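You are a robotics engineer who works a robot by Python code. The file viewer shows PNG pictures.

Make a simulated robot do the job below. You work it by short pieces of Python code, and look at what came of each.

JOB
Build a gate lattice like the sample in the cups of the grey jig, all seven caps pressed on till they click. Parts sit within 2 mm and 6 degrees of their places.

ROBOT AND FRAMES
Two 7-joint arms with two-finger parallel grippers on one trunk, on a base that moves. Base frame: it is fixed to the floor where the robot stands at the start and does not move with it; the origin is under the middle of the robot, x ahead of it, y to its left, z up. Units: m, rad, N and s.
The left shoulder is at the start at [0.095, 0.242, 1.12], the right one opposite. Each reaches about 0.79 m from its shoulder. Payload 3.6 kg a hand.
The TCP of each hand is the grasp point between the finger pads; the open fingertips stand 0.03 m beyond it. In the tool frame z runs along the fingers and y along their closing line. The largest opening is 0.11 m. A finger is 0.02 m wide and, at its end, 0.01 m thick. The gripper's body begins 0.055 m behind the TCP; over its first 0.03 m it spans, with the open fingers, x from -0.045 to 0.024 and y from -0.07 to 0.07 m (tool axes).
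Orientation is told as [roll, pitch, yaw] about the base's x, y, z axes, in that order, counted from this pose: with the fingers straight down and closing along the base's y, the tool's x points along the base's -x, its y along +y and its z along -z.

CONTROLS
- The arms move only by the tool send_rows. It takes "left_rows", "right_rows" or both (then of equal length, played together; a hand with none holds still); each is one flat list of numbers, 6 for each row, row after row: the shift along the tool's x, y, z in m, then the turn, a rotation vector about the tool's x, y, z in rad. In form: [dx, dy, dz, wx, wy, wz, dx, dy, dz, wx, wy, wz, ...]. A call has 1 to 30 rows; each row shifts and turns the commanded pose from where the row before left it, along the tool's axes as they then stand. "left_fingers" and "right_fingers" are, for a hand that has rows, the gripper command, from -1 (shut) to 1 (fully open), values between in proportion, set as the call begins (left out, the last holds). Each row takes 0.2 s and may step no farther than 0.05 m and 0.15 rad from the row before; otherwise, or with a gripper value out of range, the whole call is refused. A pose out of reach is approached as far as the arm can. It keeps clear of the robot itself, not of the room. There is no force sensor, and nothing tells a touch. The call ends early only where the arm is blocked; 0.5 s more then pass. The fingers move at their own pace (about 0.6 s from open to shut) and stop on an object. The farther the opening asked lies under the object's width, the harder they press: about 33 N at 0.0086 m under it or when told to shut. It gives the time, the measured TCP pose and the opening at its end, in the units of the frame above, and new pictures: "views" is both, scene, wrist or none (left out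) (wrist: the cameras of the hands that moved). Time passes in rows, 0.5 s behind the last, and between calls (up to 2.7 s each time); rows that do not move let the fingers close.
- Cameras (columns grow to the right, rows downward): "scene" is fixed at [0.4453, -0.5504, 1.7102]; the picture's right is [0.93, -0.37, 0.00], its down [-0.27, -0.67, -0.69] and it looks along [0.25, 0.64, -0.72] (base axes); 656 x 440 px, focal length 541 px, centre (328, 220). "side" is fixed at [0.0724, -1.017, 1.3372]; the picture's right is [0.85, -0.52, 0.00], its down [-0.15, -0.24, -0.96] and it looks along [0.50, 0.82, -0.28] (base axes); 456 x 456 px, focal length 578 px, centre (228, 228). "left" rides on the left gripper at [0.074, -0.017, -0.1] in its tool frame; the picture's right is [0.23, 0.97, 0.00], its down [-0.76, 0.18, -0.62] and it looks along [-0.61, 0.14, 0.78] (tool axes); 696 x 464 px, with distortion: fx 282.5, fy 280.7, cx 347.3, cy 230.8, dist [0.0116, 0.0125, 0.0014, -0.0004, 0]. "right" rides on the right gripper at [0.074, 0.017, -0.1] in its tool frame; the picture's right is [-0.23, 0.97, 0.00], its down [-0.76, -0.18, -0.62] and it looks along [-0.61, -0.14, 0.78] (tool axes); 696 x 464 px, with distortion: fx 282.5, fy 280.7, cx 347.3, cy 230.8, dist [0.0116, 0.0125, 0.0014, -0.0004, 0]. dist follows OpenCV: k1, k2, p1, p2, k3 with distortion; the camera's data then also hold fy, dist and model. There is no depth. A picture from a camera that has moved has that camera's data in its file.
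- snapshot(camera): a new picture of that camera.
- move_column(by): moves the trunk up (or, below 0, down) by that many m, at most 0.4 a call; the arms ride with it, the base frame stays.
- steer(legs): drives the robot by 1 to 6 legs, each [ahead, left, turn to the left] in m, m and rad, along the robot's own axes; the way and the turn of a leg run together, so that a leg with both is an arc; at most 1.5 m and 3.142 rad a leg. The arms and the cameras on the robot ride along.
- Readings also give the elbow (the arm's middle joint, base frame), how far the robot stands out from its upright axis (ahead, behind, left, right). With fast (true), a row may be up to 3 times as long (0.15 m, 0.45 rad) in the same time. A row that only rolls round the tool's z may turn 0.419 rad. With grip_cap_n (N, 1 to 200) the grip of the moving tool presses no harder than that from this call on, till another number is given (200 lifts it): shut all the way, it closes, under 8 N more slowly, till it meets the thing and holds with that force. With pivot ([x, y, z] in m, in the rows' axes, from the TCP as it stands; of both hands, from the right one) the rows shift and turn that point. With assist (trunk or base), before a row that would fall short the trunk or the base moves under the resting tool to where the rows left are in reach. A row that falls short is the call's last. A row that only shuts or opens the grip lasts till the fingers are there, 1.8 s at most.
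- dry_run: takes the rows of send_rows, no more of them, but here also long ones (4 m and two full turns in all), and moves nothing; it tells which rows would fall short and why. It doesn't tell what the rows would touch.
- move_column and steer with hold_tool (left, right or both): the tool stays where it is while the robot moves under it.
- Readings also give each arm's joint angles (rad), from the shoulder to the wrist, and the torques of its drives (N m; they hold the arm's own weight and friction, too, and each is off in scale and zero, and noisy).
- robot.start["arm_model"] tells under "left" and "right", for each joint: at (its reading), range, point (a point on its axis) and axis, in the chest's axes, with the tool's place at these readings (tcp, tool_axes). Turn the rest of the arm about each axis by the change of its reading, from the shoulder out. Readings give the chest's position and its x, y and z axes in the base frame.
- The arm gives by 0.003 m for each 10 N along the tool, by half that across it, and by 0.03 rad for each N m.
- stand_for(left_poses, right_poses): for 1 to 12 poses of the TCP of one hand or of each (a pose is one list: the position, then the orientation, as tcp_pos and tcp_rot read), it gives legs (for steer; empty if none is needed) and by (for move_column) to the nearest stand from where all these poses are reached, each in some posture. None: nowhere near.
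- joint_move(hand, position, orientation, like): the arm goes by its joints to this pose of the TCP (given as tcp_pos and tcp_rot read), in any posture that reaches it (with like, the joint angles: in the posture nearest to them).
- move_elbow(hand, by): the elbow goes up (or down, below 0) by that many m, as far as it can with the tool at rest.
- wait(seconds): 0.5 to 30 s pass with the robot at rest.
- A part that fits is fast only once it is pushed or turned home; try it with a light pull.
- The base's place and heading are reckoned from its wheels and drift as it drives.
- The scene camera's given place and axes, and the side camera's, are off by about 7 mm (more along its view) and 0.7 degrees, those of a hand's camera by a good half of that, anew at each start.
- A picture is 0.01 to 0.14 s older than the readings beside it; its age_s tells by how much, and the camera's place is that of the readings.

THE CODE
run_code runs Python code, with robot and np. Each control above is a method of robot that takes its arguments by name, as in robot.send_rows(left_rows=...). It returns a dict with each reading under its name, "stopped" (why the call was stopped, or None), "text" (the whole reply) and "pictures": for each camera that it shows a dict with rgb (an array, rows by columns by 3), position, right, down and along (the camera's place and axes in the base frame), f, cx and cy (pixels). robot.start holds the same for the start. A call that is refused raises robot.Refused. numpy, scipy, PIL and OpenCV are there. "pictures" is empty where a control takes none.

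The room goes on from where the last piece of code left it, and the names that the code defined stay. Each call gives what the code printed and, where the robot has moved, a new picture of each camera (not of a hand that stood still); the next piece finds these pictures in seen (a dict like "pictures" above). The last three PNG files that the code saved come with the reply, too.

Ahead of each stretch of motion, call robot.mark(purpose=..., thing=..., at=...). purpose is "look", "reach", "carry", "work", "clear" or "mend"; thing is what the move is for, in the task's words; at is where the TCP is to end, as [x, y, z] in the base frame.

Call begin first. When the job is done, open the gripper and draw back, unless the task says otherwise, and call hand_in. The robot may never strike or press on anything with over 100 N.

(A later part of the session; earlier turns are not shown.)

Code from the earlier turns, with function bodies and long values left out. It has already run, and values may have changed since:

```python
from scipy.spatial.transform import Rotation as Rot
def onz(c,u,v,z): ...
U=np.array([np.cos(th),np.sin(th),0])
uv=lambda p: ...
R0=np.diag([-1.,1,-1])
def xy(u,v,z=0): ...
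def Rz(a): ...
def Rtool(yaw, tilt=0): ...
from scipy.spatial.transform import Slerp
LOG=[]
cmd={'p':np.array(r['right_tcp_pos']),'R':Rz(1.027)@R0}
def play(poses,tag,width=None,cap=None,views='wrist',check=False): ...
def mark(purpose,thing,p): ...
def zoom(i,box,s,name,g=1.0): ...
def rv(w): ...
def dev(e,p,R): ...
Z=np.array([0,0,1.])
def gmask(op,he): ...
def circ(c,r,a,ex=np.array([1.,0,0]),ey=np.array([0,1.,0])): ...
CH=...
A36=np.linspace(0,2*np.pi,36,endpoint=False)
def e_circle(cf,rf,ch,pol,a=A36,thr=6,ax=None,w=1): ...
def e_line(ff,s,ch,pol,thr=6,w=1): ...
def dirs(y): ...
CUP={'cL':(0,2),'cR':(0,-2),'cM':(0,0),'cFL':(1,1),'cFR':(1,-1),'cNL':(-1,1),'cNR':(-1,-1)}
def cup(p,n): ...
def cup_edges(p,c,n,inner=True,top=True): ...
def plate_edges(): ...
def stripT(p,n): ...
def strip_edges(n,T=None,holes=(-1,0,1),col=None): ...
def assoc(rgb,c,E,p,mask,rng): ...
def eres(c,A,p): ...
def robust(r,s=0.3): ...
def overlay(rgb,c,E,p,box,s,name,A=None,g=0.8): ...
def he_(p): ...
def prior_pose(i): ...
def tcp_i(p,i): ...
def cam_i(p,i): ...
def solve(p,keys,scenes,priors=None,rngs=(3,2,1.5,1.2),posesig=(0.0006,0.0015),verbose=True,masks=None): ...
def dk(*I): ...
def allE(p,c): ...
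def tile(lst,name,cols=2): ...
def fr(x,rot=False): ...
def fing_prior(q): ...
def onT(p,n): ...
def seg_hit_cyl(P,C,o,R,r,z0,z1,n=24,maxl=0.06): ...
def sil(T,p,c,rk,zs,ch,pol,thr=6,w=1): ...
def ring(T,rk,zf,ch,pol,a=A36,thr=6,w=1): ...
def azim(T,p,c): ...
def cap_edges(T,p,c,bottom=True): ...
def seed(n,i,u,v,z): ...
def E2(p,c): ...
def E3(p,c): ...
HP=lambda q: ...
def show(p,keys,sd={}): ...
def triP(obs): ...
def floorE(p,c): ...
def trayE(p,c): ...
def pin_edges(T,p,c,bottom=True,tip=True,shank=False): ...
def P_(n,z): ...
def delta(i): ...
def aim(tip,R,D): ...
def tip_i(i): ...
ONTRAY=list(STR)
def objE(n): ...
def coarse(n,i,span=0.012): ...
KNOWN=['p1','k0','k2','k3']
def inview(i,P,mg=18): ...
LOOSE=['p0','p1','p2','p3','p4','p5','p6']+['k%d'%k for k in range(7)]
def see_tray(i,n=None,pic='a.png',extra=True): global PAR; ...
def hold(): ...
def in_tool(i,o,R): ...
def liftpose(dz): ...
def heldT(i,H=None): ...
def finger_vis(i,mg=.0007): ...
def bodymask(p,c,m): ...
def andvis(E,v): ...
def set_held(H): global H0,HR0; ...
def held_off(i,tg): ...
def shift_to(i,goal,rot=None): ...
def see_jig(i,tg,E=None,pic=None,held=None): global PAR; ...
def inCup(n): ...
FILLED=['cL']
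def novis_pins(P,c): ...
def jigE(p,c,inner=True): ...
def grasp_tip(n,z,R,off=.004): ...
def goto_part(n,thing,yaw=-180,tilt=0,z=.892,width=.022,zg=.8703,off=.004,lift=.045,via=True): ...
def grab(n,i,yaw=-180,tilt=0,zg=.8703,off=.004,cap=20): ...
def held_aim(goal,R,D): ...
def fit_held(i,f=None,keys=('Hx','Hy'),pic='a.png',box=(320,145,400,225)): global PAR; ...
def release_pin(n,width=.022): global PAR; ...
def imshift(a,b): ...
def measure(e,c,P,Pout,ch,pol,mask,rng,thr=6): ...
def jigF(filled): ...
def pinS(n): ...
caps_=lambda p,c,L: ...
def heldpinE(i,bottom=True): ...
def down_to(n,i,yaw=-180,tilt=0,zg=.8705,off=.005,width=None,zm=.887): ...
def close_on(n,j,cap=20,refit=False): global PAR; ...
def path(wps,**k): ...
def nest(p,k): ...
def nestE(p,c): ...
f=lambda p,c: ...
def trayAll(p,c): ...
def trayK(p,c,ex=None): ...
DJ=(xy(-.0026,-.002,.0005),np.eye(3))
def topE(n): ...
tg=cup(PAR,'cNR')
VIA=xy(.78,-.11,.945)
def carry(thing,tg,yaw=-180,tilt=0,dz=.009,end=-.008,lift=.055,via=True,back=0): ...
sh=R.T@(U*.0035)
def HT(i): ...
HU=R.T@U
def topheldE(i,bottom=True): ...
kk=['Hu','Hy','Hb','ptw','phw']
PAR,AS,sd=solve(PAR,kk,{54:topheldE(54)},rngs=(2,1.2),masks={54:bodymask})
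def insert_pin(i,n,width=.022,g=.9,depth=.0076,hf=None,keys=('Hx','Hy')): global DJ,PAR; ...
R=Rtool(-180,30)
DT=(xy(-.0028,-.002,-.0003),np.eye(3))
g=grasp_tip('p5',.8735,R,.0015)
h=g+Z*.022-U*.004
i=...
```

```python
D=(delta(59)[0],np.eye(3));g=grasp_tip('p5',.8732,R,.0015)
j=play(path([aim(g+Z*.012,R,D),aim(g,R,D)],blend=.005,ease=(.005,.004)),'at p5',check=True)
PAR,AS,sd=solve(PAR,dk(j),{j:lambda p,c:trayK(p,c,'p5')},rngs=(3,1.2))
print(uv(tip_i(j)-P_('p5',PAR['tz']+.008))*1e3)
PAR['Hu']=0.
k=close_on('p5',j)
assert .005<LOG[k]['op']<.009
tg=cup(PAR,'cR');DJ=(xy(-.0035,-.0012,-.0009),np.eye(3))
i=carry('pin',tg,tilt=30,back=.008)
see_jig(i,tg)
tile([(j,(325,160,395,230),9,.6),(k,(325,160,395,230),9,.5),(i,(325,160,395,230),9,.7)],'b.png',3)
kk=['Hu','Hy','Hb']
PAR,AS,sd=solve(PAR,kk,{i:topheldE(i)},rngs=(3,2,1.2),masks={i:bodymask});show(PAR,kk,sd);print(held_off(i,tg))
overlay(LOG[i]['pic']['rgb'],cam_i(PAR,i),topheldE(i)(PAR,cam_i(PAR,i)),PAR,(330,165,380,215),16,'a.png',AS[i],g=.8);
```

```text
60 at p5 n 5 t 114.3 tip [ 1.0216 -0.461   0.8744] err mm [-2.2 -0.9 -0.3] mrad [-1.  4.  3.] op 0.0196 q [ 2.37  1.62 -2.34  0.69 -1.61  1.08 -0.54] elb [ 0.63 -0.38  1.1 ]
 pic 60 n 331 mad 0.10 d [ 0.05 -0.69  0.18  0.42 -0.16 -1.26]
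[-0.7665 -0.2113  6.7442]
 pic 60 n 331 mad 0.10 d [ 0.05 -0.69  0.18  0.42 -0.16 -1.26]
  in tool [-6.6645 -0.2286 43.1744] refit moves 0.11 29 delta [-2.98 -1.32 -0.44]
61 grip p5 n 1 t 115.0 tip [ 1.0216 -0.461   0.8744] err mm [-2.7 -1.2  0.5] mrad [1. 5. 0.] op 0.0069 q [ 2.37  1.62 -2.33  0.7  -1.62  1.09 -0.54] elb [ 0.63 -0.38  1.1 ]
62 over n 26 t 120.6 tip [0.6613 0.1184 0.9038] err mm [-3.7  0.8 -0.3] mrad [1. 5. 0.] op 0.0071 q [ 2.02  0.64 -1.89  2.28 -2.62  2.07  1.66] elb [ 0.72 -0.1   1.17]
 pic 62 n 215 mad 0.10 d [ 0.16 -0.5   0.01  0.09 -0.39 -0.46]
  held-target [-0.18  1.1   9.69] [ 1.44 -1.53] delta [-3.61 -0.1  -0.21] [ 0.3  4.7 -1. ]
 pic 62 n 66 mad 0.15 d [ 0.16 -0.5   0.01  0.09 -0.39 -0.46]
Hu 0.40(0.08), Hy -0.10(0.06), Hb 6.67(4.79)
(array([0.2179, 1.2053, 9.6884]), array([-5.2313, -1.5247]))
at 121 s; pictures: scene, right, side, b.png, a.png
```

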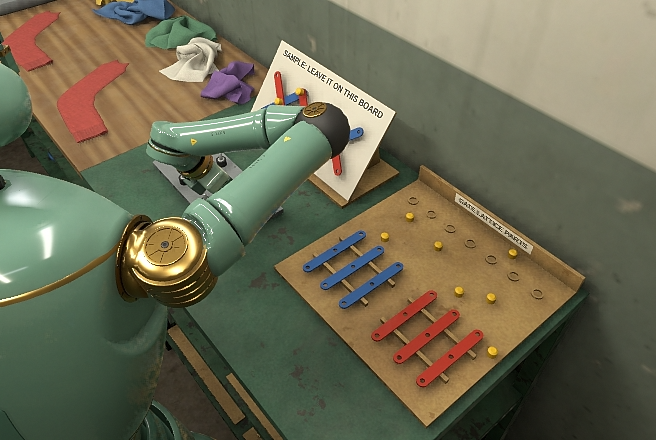

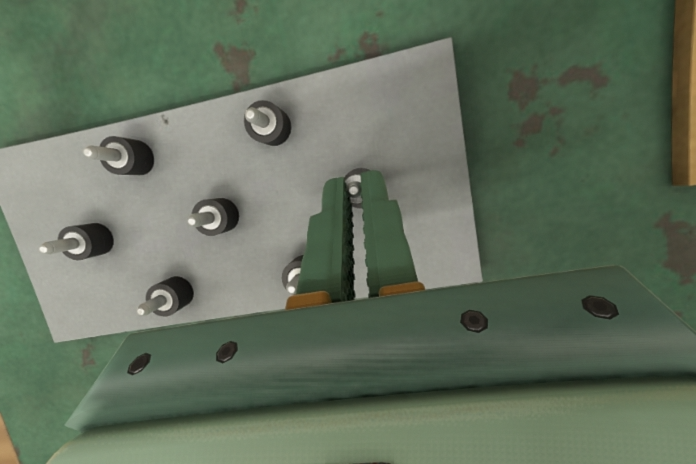

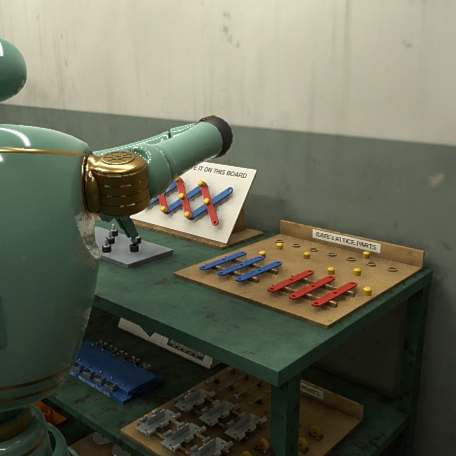

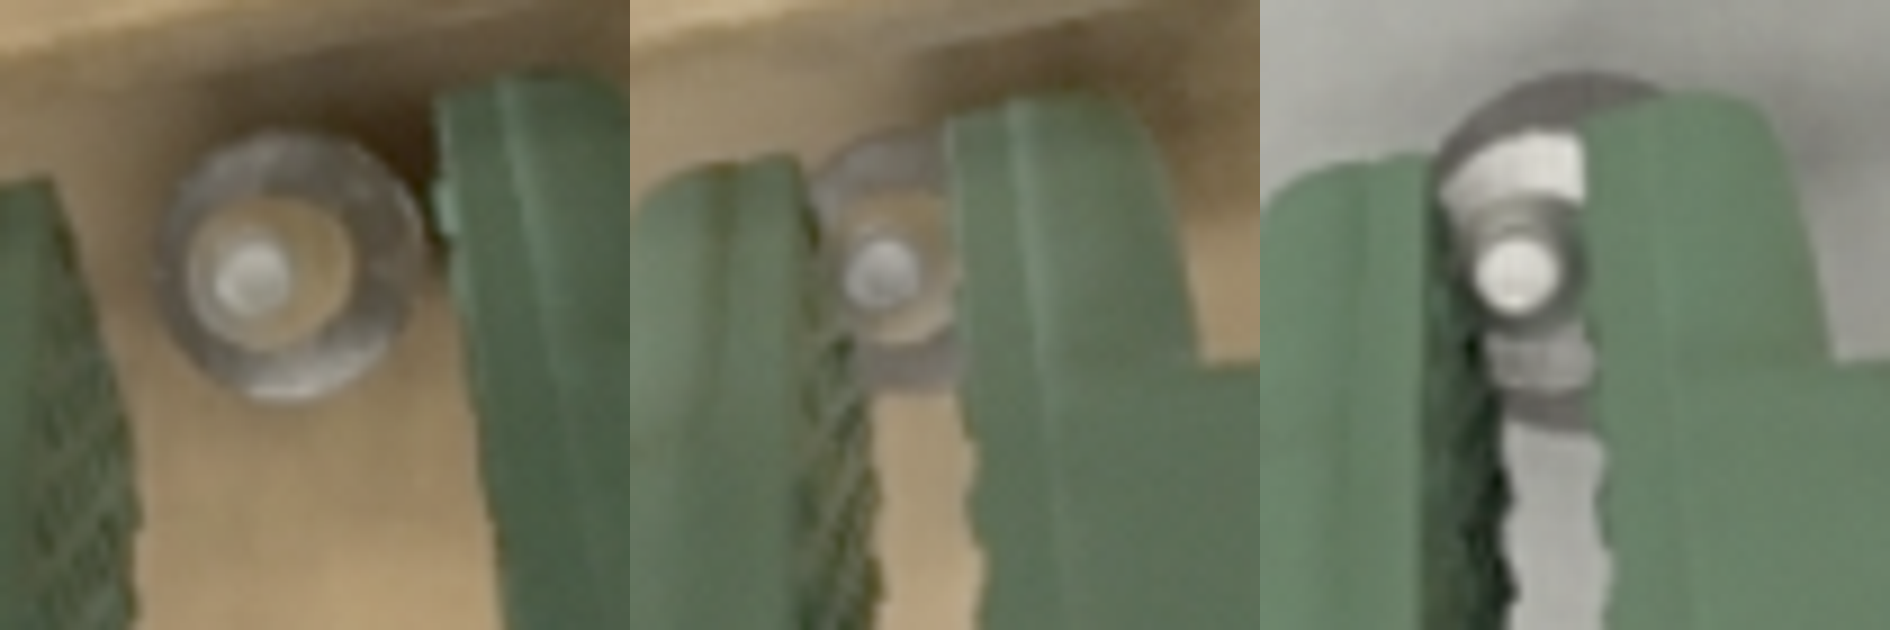

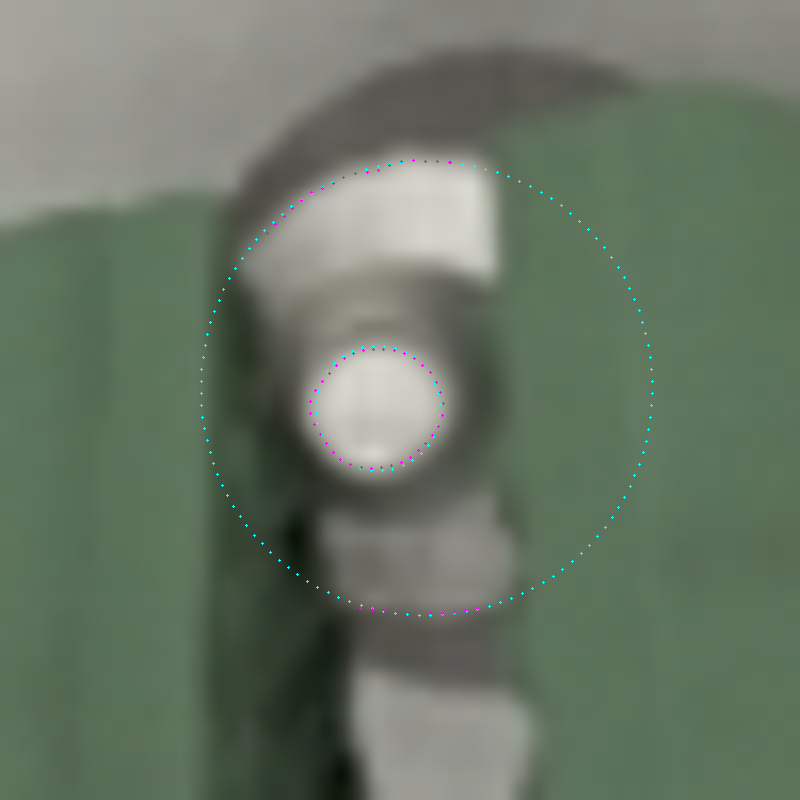

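```python
i=insert_pin(62,'cR',depth=.0062,hf=topheldE,keys=('Hu','Hy'),g=.7)
PAR['Hu']=0.
# rails, from the picture over the strips
c=cam_i(PAR,22)
for nm,pt in [('near rail of b2',(289,152)),('near rail of b2',(291,163)),('far rail',(235,14))]: print(nm,uv(onz(c,*pt,.869)-P_('b2',0))*1e3)
def sgrasp(n,z,off=.022):
    a,b=dirs(PAR[n+'a']); return P_(n,z)-a*off,Rz(PAR[n+'a']+np.pi)@R0
def goto_strip(n,thing,lift=.045,via=None):
    g,R=sgrasp(n,.868);mark('reach',thing,aim(g,R,DT)[0])
    w=[liftpose(lift)]+([aim(via,Slerp([0,1],Rot.from_matrix([cmd['R'],R]))(.6).as_matrix(),DT)] if via is not None else [])+[aim(g+Z*.055,R,DT),aim(g+Z*.018,R,DT)]
    return play(path(w,blend=.025,ease=(.008,.005)),'above '+n,width=.032,check=True)
DT=(xy(-.0028,-.0018,.0003),np.eye(3))
i=goto_strip('b0','blue strip')
def see_strip(i,n,pic='c.png'):
    global PAR
    f=lambda p,c:sum([strip_edges(k) for k in ONTRAY if k!=n],[])+trayE(p,c)+nestE(p,c)+sum([objE(k)(p,c) for k in KNOWN if k in LOOSE],[])+strip_edges(n)
    old=np.array([PAR[n+k] for k in 'xya'])
    PAR,AS,sd=solve(PAR,dk(i)+[n+k for k in 'xya'],{i:f},rngs=(3,1.2),priors=lambda q:[(q[n+k]-o)/s for k,o,s in zip('xya',old,(.0005,.0005,.005))])
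    m=sum(len(a[1]) for a in AS[i][-7:])
    H=in_tool(i,*stripT(PAR,n));print('  moved',((np.array([PAR[n+k] for k in 'xya'])-old)*1e3).round(2),'pts',m,'in tool',(H[0]*1e3).round(2),'yaw mrad %.1f'%(H[1][1,0]*1e3),'delta',(uv(delta(i)[0])*1e3).round(2),(uv(Rot.from_matrix(delta(i)[1]).as_rotvec())*1e3).round(1))
    if pic: overlay(LOG[i]['pic']['rgb'],cam_i(PAR,i),strip_edges(n),PAR,(260,0,450,310),3.5,pic)
    return H
see_strip(i,'b0');
```

```text
63 rim cR n 4 t 121.7 tip [0.6612 0.1175 0.8963] err mm [-2.9 -2.   0.7] mrad [1. 5. 0.] op 0.0071 q [ 2.    0.64 -1.91  2.28 -2.64  2.06  1.67] elb [ 0.72 -0.11  1.16]
 pic 63 n 211 mad 0.09 d [-0.43  0.19  0.34  0.04 -0.02 -0.41]
  held-target [-0.29 -0.99  2.56] [-6.41 -1.18] delta [-3.98 -1.45  0.15] [ 0.   3.6 -1. ]
64 trim cR n 2 t 122.2 tip [0.6615 0.1185 0.8955] err mm [-4.  -0.3  1.1] mrad [1. 5. 0.] op 0.0071 q [ 2.    0.64 -1.9   2.28 -2.64  2.06  1.67] elb [ 0.72 -0.1   1.16]
 pic 64 n 210 mad 0.10 d [-0.29 -0.83 -0.3   0.08 -0.31 -0.77]
  held-target [-0.23  0.42  2.07] [-5.2  -0.61] delta [-4.19 -1.02  0.42] [-0.6  4.8 -1.6]
65 trim cR n 2 t 122.7 tip [0.6617 0.1181 0.8951] err mm [-4.3  0.1  1.6] mrad [1. 5. 0.] op 0.0071 q [ 2.    0.64 -1.9   2.28 -2.64  2.06  1.67] elb [ 0.72 -0.1   1.16]
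 pic 65 n 210 mad 0.10 d [-0.16 -0.49 -0.65 -0.08 -0.38 -0.46]
  held-target [-0.1   0.61  1.72] [-5.22 -0.66] delta [-4.29 -0.41  0.54] [-0.5  4.8 -0.9]
66 trim cR n 2 t 123.2 tip [0.6618 0.1175 0.8948] err mm [-2.5 -0.1  1.4] mrad [1. 5. 0.] op 0.0071 q [ 2.    0.64 -1.91  2.28 -2.64  2.06  1.67] elb [ 0.72 -0.1   1.16]
 pic 66 n 210 mad 0.10 d [-0.81 -0.74 -0.71 -0.4   0.23 -0.07]
  held-target [ 0.46 -0.44  1.11] [-5.57 -1.27] delta [-3.83 -0.86  0.25] [ 0.1  4.4 -0.7]
67 into cR n 3 t 124.2 tip [0.6613 0.1179 0.8906] err mm [-4.1 -0.6  1.7] mrad [1. 5. 0.] op 0.0071 q [ 1.99  0.64 -1.91  2.28 -2.64  2.06  1.68] elb [ 0.72 -0.1   1.16]
 pic 67 n 209 mad 0.09 d [ 0.75 -0.96 -0.16 -0.58 -0.41  0.01]
  held-target [ 0.04 -0.24 -2.28] [-5.2  -1.17] delta [-3.79 -1.1   0.98] [-0.   4.8 -0.6]
  slip 0.01064186107580052 [11.92 -0.58  5.09 -0.23 -0.47 -0.02 -0.03]
68 seat cR n 2 t 124.6 tip [0.6613 0.1182 0.8867] err mm [-2.3 -0.7  1.1] mrad [1. 5. 0.] op 0.0071 q [ 1.98  0.64 -1.92  2.28 -2.66  2.05  1.68] elb [ 0.72 -0.1   1.16]
 pic 68 n 204 mad 0.11 d [-0.52 -0.92  0.43 -0.53 -0.64 -0.27]
  held-target [ 0.01 -0.23 -5.78] [-5.79 -1.46] delta [-3.79 -1.33  1.4 ] [ 0.3  4.2 -0.5]
69 open n 1 t 125.2 tip [0.6613 0.1182 0.8867] err mm [-2.7 -1.1  0.6] mrad [-1.  5.  1.] op 0.022 q [ 1.98  0.64 -1.92  2.28 -2.66  2.05  1.69] elb [ 0.72 -0.1   1.16]
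 pic 69 n 206 mad 0.10 d [-0.46 -0.86 -0.02 -0.44 -0.17 -0.76]
  held-target [-0.36 -0.63 -6.74] [-5.03 -0.39] delta [-4.15 -1.72  0.44] [-0.8  4.9 -0.4]
 pic 69 n 48 mad 0.25 d [-0.46 -0.86 -0.02 -0.44 -0.17 -0.76]
cRpx -0.01(0.07), cRpy -0.12(0.07)
near rail of b2 [-30.5576 -26.3272 869.    ]
near rail of b2 [-37.0554 -25.0982 869.    ]
far rail [ 31.3335 -26.0151 869.    ]
70 above b0 n 14 t 128.2 tip [ 0.7183 -0.1184  0.8857] err mm [-3.2 -0.8  1.1] mrad [-2.  3.  0.] op 0.0318 q [ 2.07  1.69 -1.85  2.29 -2.22  1.94  0.71] elb [ 0.62 -0.39  1.1 ]
 pic 70 n 332 mad 0.12 d [ 0.65 -0.17 -0.71  1.4  -0.39 -0.16]
  moved [ 0.07  0.   -0.9 ] pts 177 in tool [23.17  0.8  42.94] yaw mrad -0.3 delta [-3.86 -0.96  0.23] [-1.3  3.  -1.2]
at 128 s; pictures: scene, right, side, a.png, b.png, c.png
```

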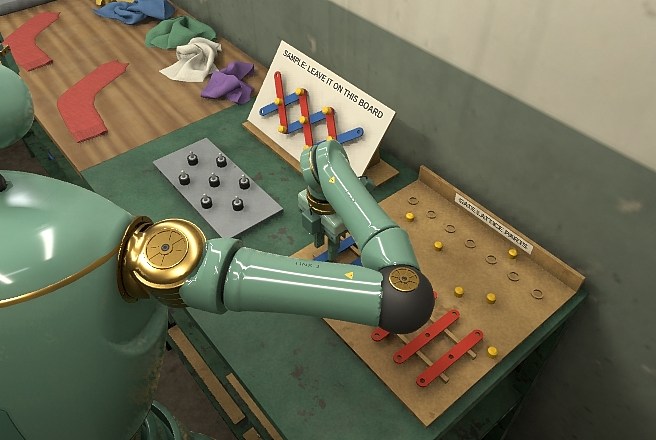

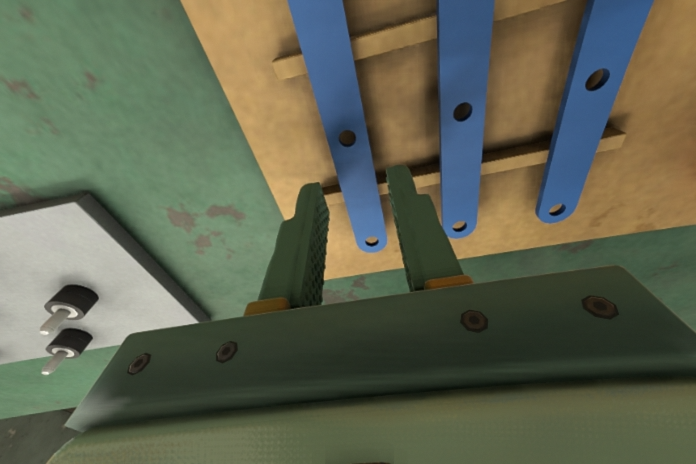

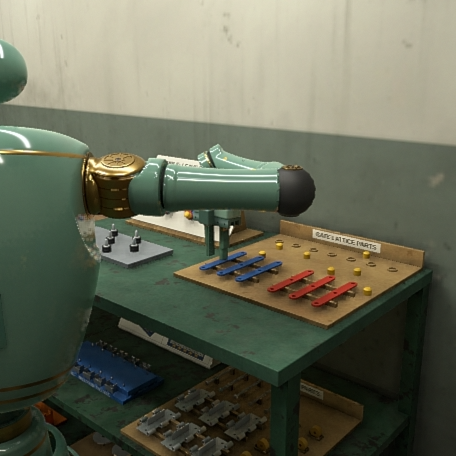

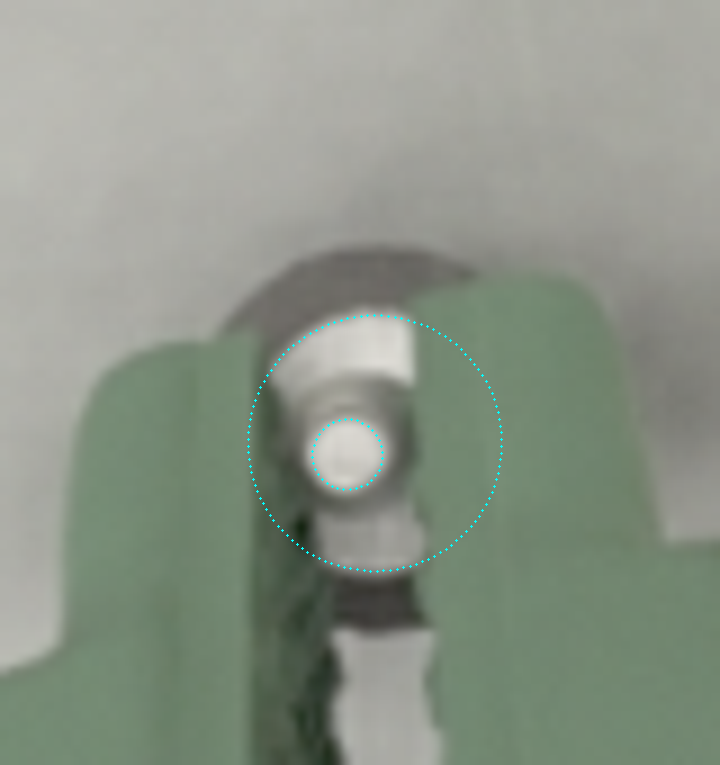

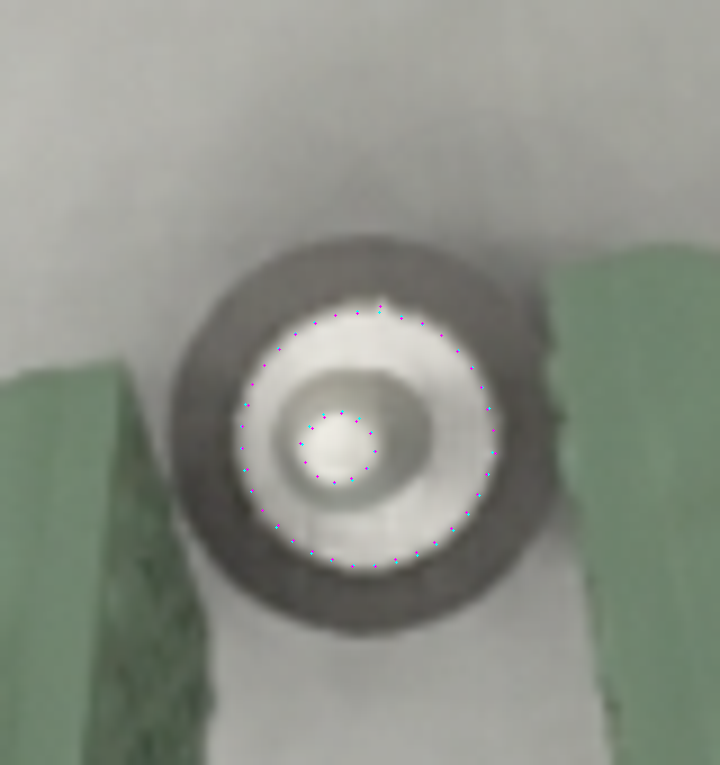

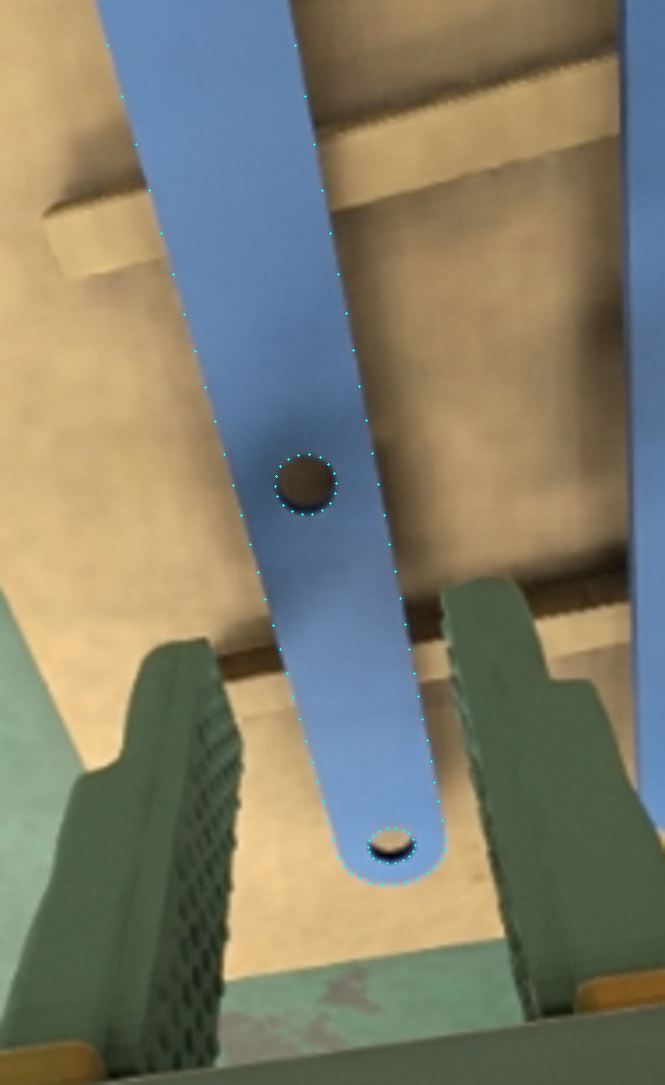

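```python
def botE(n,side): 
    def ff(p): o,R=stripT(p,n); return o+side*p['sw']*R[:,1]-Z*p['st'],R[:,0],side*R[:,1]
    return e_line(ff,np.r_[np.linspace(-.066,-.045,10),np.linspace(-.022,.025,20)],(-1,0,1),1)
PAR['st']=.004
PAR,AS,sd=solve(PAR,['st'],{70:lambda p,c:[botE('b2',1)],22:lambda p,c:[botE('b1',-1),botE('b2',-1)]},rngs=(1.5,1.2));show(PAR,['st'],sd)
def grab_strip(i,n,off=.018,z=.8678):
    g,R=sgrasp(n,z,off);D=delta(i)
    j=play(path([aim(g+Z*.009,R,D),aim(g,R,D)],blend=.004,ease=(.005,.004)),'at '+n)
    H=see_strip(j,n,None)
    if abs(H[0][1])>.002: raise Exception('off centre')
    H[0][1]=0;set_held(H);ONTRAY.remove(n)
    k=play(hold(),'grip '+n,width=0,cap=25)
    return k
def heldstripE(col):
    def g(i,bottom=True):
        def f(p,c): return andvis(strip_edges('x',T=HT(i),col=col),finger_vis(i,.001))
        return f
    return g
k=grab_strip(70,'b0')
SK=('Hx','Hy','Hc')
fit_held(k,heldstripE('blue'),SK,box=(310,100,410,300),pic=None)
overlay(LOG[k]['pic']['rgb'],cam_i(PAR,k),heldstripE('blue')(k)(PAR,cam_i(PAR,k)),PAR,(260,0,450,310),3.5,'a.png');
```

```text
pic 70 n 30 mad 0.22 d [ 0.65 -0.17 -0.71  1.4  -0.39 -0.16]
 pic 22 n 40 mad 0.54 d [ 0.11 -0.22  0.12  0.01 -1.27  0.77]
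st 4.00(0.07)
71 at b0 n 5 t 129.3 tip [ 0.7234 -0.1192  0.8676] err mm [-4.2 -0.1  1. ] mrad [-3.  8. -2.] op 0.0318 q [ 2.04  1.68 -1.89  2.27 -2.22  1.86  0.74] elb [ 0.62 -0.39  1.1 ]
 pic 71 n 328 mad 0.13 d [ 0.55 -1.05  0.25  0.36 -0.35 -0.47]
  moved [-0.01  0.    0.49] pts 174 in tool [18.12 -0.51 25.72] yaw mrad -2.1 delta [-4.01 -1.44  1.15] [-3.6  6.3 -2.8]
72 grip b0 n 1 t 130.1 tip [ 0.7234 -0.1192  0.8676] err mm [-3.8 -1.   1. ] mrad [ 2.  2. -2.] op 0.0193 q [ 2.04  1.69 -1.88  2.27 -2.22  1.86  0.74] elb [ 0.62 -0.39  1.1 ]
 pic 72 n 84 mad 0.46 d [0. 0. 0. 0. 0. 0.]
  held shift [-0.13 -0.17  0.  ]
Hx 17.99(0.10), Hy -0.17(0.05), Hc -0.16(1.45)
at 130 s; pictures: scene, right, side, a.png
```

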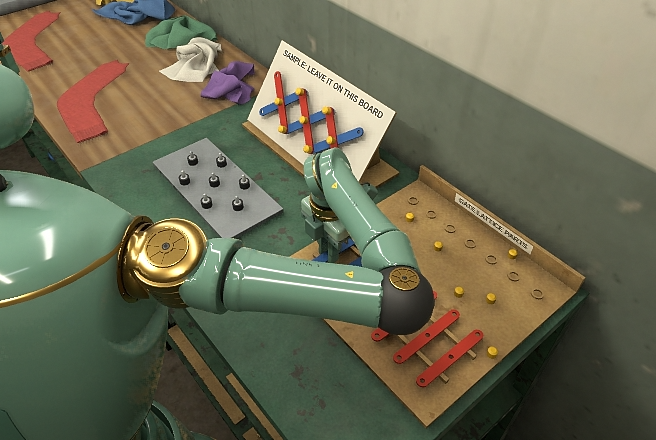

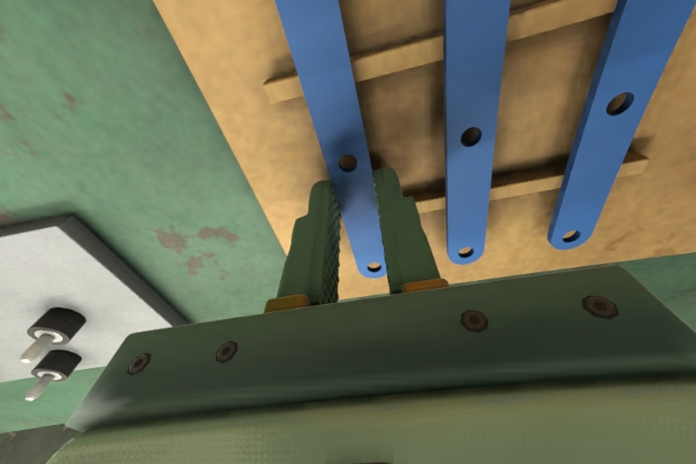

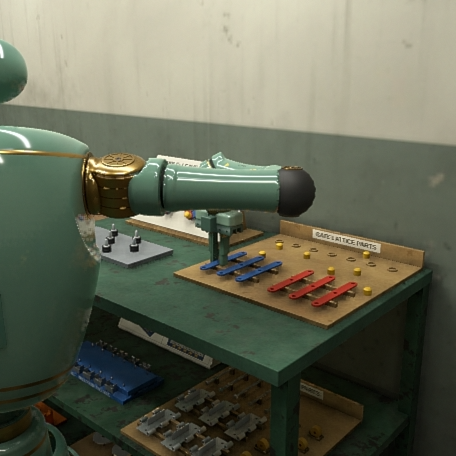

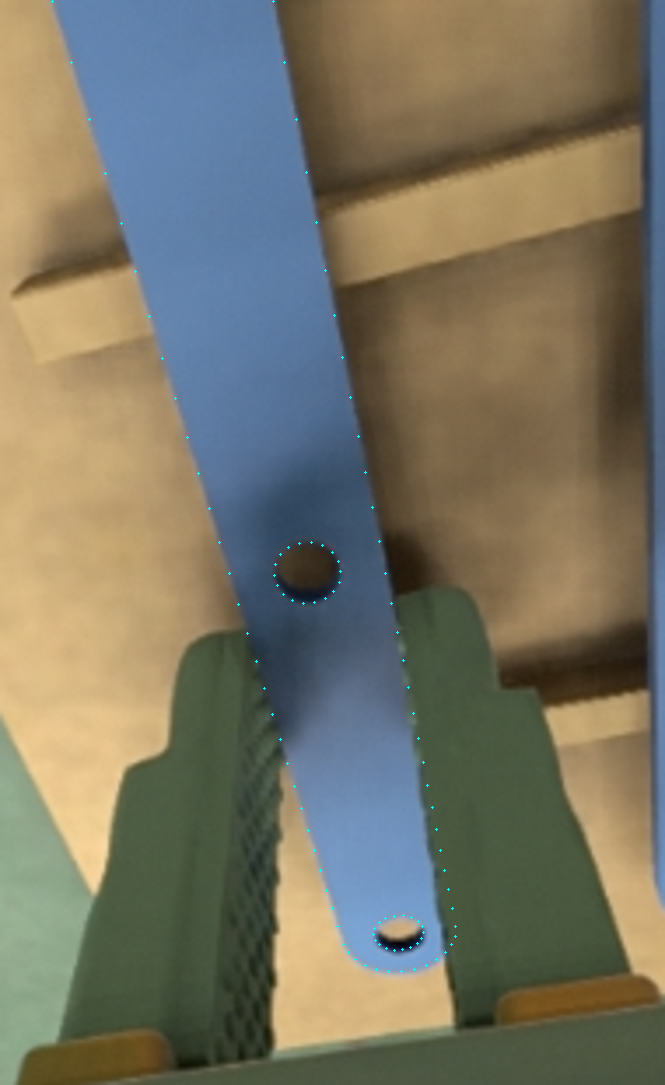

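```python
def hit_strip(P,C,o,R,mg=.0015):
    a=(P-o)@R;d=(C-P)@R;hit=np.zeros(len(P),bool)
    for z in (0.0003,-PAR['st']/2,-PAR['st']-.0003):
        t=(z-a[:,2])/d[:,2];q=a+t[:,None]*d
        hit|=(t>0.006)&(np.hypot(np.maximum(np.abs(q[:,0])-.07,0),q[:,1])<.01+mg)
    return hit
PLACED={}   # name -> colour ; pose in PAR[name+'x','y','a','z']
def placedT(n): return lambda p:(np.array([p[n+'x'],p[n+'y'],p[n+'z']]),Rz(p[n+'a']))
CAPPED=[]
def scene_vis(i,held=None,ex=None):
    def v(P,c):
        C=c['position'];ok=np.ones(len(P),bool)
        for n in FILLED: ok&=~seg_hit_cyl(P,C,cup(PAR,n),np.eye(3),.0052,0.0005,.0185)
        for n in CAPPED: ok&=~seg_hit_cyl(P,C,cup(PAR,n),np.eye(3),.0097,0.0075,.026)
        for n in PLACED:
            if n!=ex: ok&=~hit_strip(P,C,*placedT(n)(PAR))
        if held=='strip': ok&=~hit_strip(P,C,*HT(i)(PAR),mg=.002)
        if held=='cap': ok&=~seg_hit_cyl(P,C,*HT(i)(PAR),.0098,-.001,.016)
        return ok
    return v
def jigV(i,held=None):
    def f(p,c):
        E=andvis(sum([cup_edges(p,c,n,False) for n in CUP],[])+plate_edges(),scene_vis(i,held))
        for n in CUP: E+=andvis(sil(lambda p,n=n:(cup(p,n),np.eye(3)),p,c,'cro',np.linspace(-.013,-.003,5),'lum',-1),scene_vis(i,held))
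        return E
    return f
SLOT={'b0':('cL',-1),'b1':('cM',-1),'b2':('cR',-1),'r0':('cL',1),'r1':('cM',1),'r2':('cR',1)}
def slot(n):
    cn,s=SLOT[n]; return cup(PAR,cn)+Z*PAR['st']*(1 if s<0 else 2),Rz(PAR['jyaw']+s*np.pi/4)
def Hrot(): return rv([PAR['Ha'],PAR['Hb'],PAR['Hc']])@HR0
def carry_strip(n,thing,top=.9075,via=None,lift=.055):
    o,Rs=slot(n);R=Rs@Hrot().T
    mark('carry',thing,held_aim(o,R,DJ)[0]);h=o.copy();h[2]=top
    w=[liftpose(lift)]+([aim(via,Slerp([0,1],Rot.from_matrix([cmd['R'],R]))(.35).as_matrix(),DT)] if via is not None else [])+[held_aim(h+Z*.024,R,DJ),held_aim(h,R,DJ)]
    return play(path(w,blend=.02,ease=(.008,.004)),'over '+n,check=True)
def strip_err(i,n):
    o,R=HT(i)(PAR);t,Rs=slot(n)
    return np.array([uv(o+k*.07*R[:,0]-t-k*.07*Rs[:,0])*1e3 for k in(-1,0,1)]),Rs@R.T
def see_over(i,n,fit=True,pic='a.png',keys=('Hx','Hy','Hz','Hb','Hc')):
    global PAR
    col='blue' if n[0]=='b' else 'red'
    PAR,AS,sd=solve(PAR,dk(i),{i:jigV(i,'strip')},rngs=(3,1.2))
    if fit:
        old={k:PAR[k] for k in keys}
        PAR,A2,sd=solve(PAR,list(keys),{i:heldstripE(col)(i)},rngs=(2,1.2),masks={i:bodymask},priors=lambda q:[(q[k]-old[k])/(.001 if k[1] in 'xyz' else .01) for k in keys]);show(PAR,keys,sd)
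    e,Q=strip_err(i,n);print('  holes-pins',e.round(2).tolist(),'rot',(uv(Rot.from_matrix(Q).as_rotvec())*1e3).round(1),'delta',(uv(delta(i)[0])*1e3).round(2),'tau',LOG[i]['tau'])
    if pic: overlay(LOG[i]['pic']['rgb'],cam_i(PAR,i),heldstripE(col)(i)(PAR,cam_i(PAR,i)),PAR,(150,0,600,310),3,pic,AS[i])
    return e,Q
DJ=(xy(-.0018,-.0019,.0005),np.eye(3))
i=carry_strip('b0','blue strip')
see_over(i,'b0');
```

```text
73 over b0 n 20 t 134.3 tip [0.6488 0.3298 0.9028] err mm [-3.5 -1.6 -0.7] mrad [-1. -4.  3.] op 0.0192 q [ 1.82  0.15 -1.63  1.14 -2.1   1.86  1.92] elb [0.66 0.04 1.13]
 pic 73 n 69 mad 0.07 d [-0.3  -0.66  0.12 -0.32  0.19 -0.54]
 pic 73 n 74 mad 0.29 d [-0.3  -0.66  0.12 -0.32  0.19 -0.54]
Hx 18.30(0.30), Hy -0.24(0.10), Hz 25.31(0.57), Hb -6.91(4.68), Hc -5.17(1.37)
  holes-pins [[-2.14, -0.16, 24.56], [-1.76, 0.22, 24.36], [-1.39, 0.6, 24.15]] rot [-2.9 -1.2 -7.6] delta [-3.85 -1.55  0.02] tau [17.73  0.79  5.97 -0.23 -0.05 -0.09 -0.03]
at 134 s; pictures: scene, right, side, a.png
```

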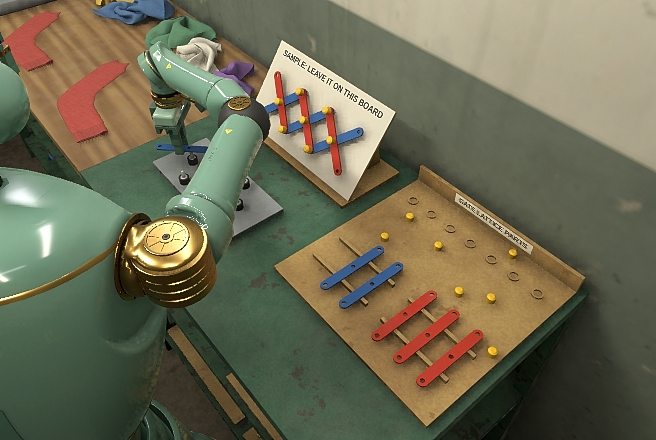

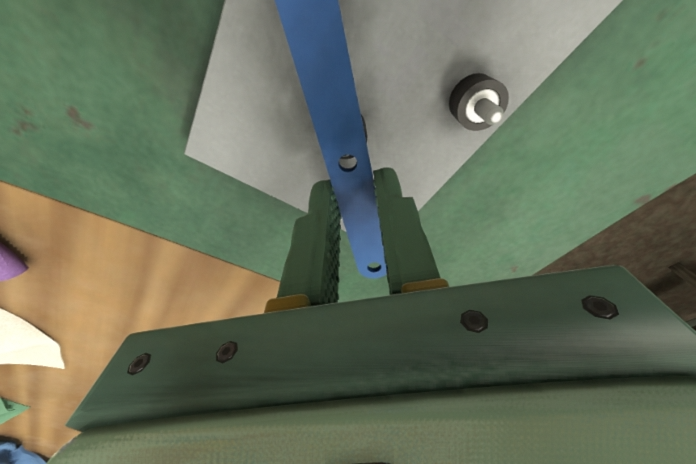

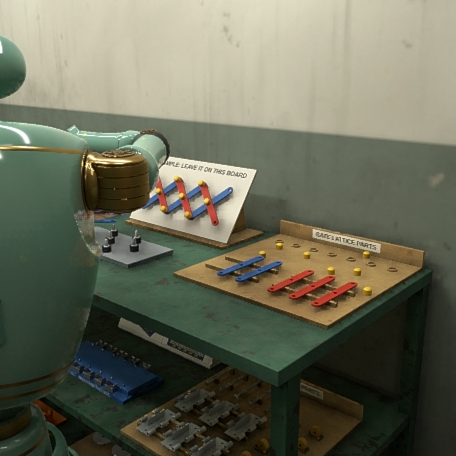

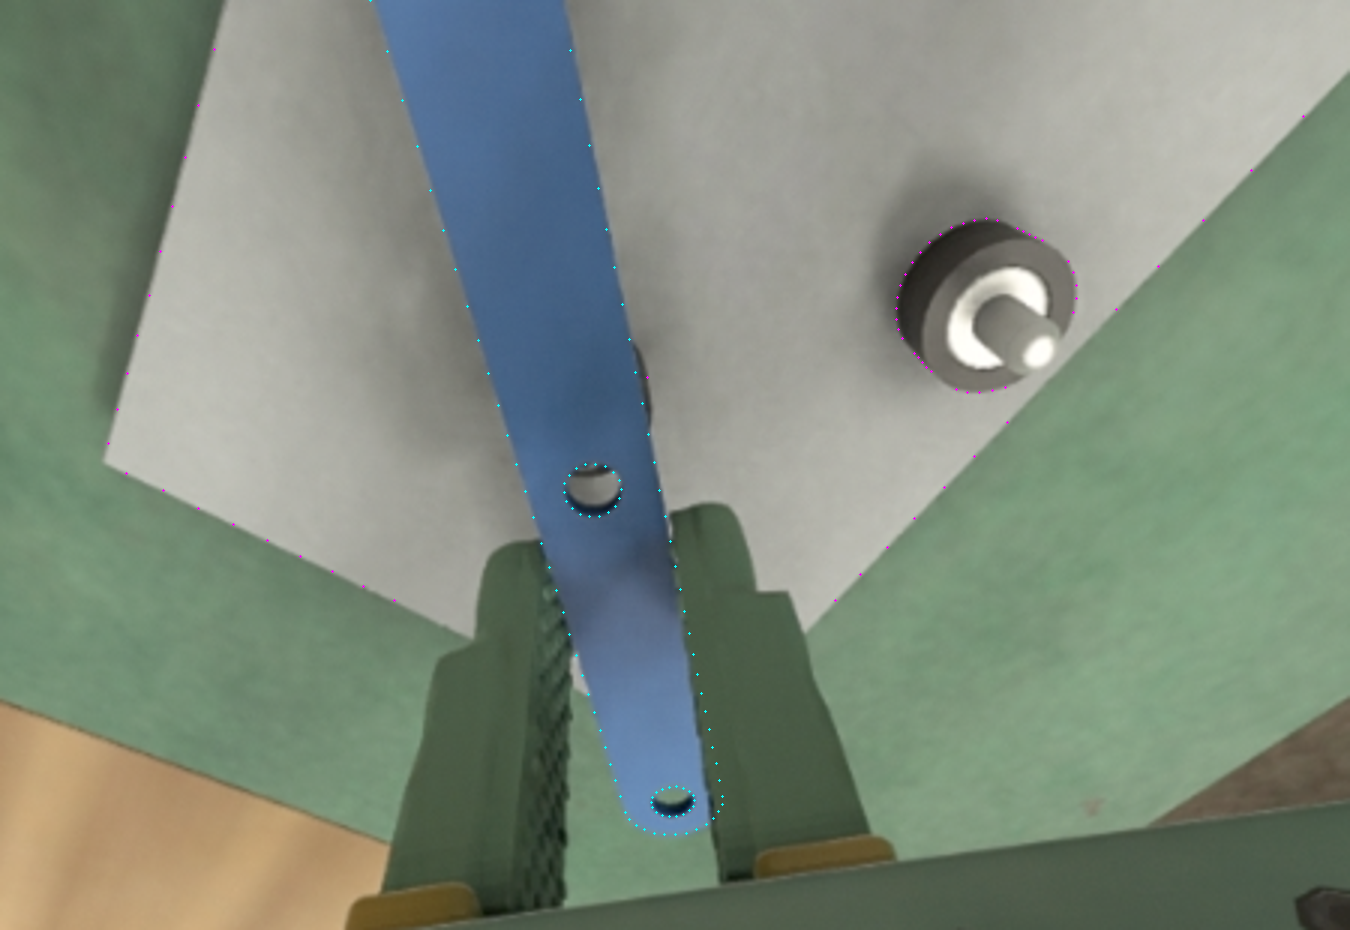

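```python
CH['blue']=(-1,0,1)
PAR.update(Hx=H0[0],Hy=H0[1],Hz=H0[2],Ha=0.,Hb=0.,Hc=0.)
q,A2,sd=solve(PAR,['Hx','Hy','Hz','Hb','Hc'],{72:heldstripE('blue')(72)},rngs=(2,1.2),masks={72:bodymask});show(q,['Hx','Hy','Hz','Hb','Hc'],sd)
see_over(73,'b0');
```

```text
pic 72 n 81 mad 0.11 d [0. 0. 0. 0. 0. 0.]
Hx 18.49(0.26), Hy -0.06(0.07), Hz 24.98(0.52), Hb -8.01(4.40), Hc -2.85(1.13)
 pic 73 n 68 mad 0.07 d [-0.3  -0.66  0.12 -0.31  0.18 -0.55]
 pic 73 n 83 mad 0.19 d [-0.3  -0.66  0.12 -0.31  0.18 -0.55]
Hx 18.81(0.26), Hy 0.05(0.08), Hz 24.33(0.51), Hb 0.34(4.21), Hc -1.43(1.30)
  holes-pins [[-1.8, -0.54, 25.04], [-1.61, -0.35, 25.34], [-1.41, -0.16, 25.64]] rot [ 2.2  3.9 -3.9] delta [-3.85 -1.55  0.02] tau [17.73  0.79  5.97 -0.23 -0.05 -0.09 -0.03]
at 134 s; pictures: a.png
```

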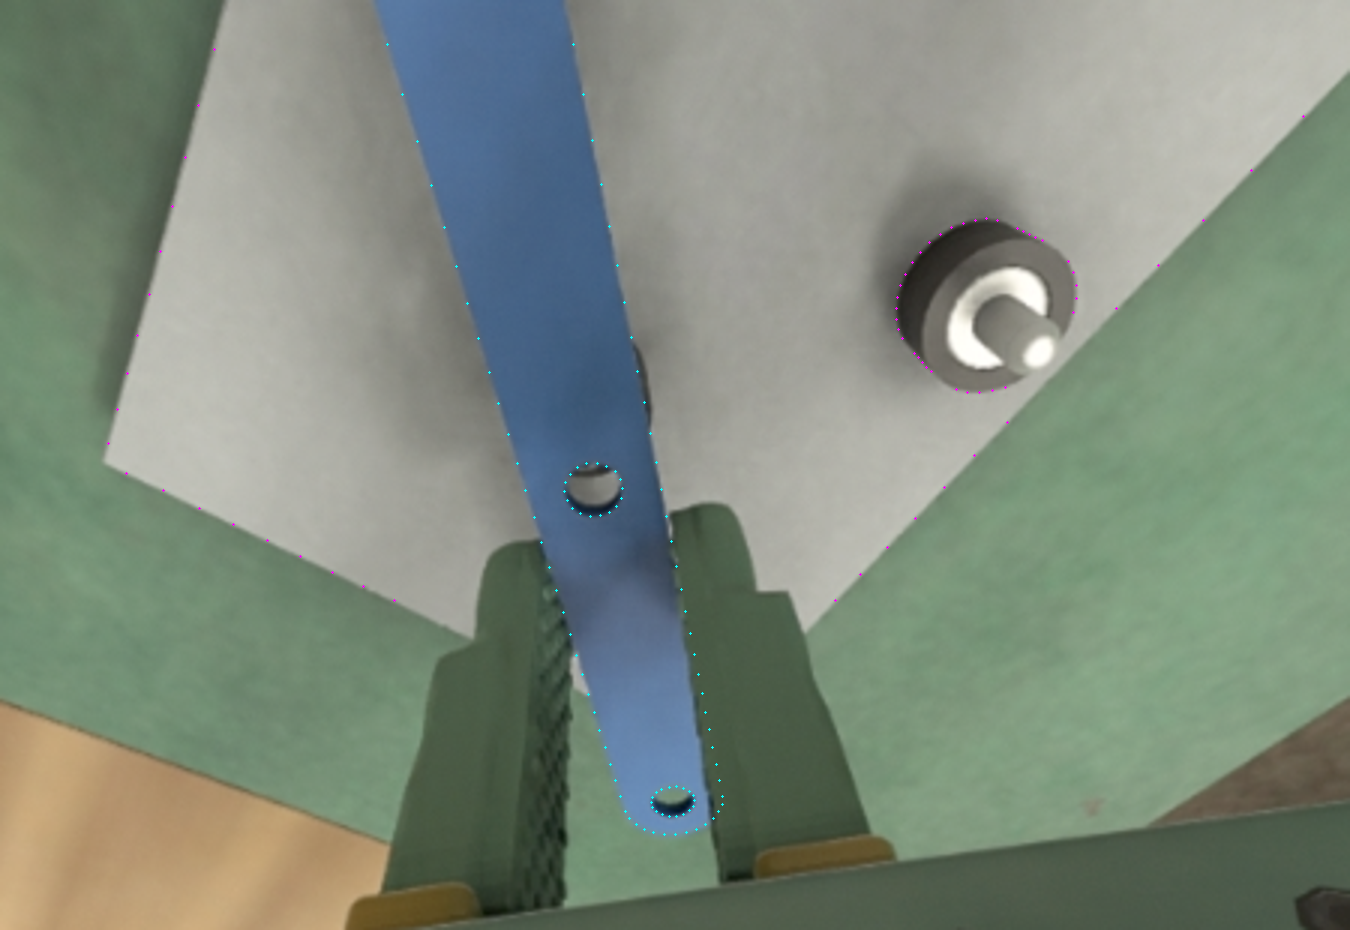

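```python
PAR.update(Hx=.01855,Hy=0.,Hz=.0248,Hb=-.004,Hc=-.002)
def lower_strip(i,n,dz,g=1.,gr=.7,tag='',ease=(.004,.003),pre=None):
    t,Rs=slot(n);o,R=HT(i)(PAR);e=o-t;e[2]=0
    Q=rv(gr*Rot.from_matrix(Rs@R.T).as_rotvec())
    w=([shift_to(i,t+(1-g)*e+Z*pre,Q)] if pre else [])+[shift_to(i,t+(1-g)*e+Z*dz,Q)]
    return play(path(w,blend=.002,ease=ease),tag+n)
i=lower_strip(73,'b0',.0145,g=.9,pre=.0205,tag='tips ')
see_over(i,'b0',fit=False)
zoom(i,(315,125,385,195),10,'b.png',.7)
```

```text
74 tips b0 n 4 t 135.1 tip [0.6504 0.3299 0.8924] err mm [-2.3 -2.1  1.2] mrad [-1. -4. -2.] op 0.0192 q [ 1.8   0.15 -1.64  1.13 -2.11  1.84  1.93] elb [0.66 0.04 1.13]
 pic 74 n 75 mad 0.10 d [-0.34 -0.77  0.11 -0.32  0.14 -0.32]
  holes-pins [[0.44, -0.21, 15.29], [0.23, -0.41, 15.19], [0.02, -0.62, 15.09]] rot [-1.6 -0.4  4.2] delta [-3.38 -1.88  0.73] tau [18.17 -0.6   5.77 -0.12 -0.09 -0.04  0.  ]
at 135 s; pictures: scene, right, side, a.png, b.png
```

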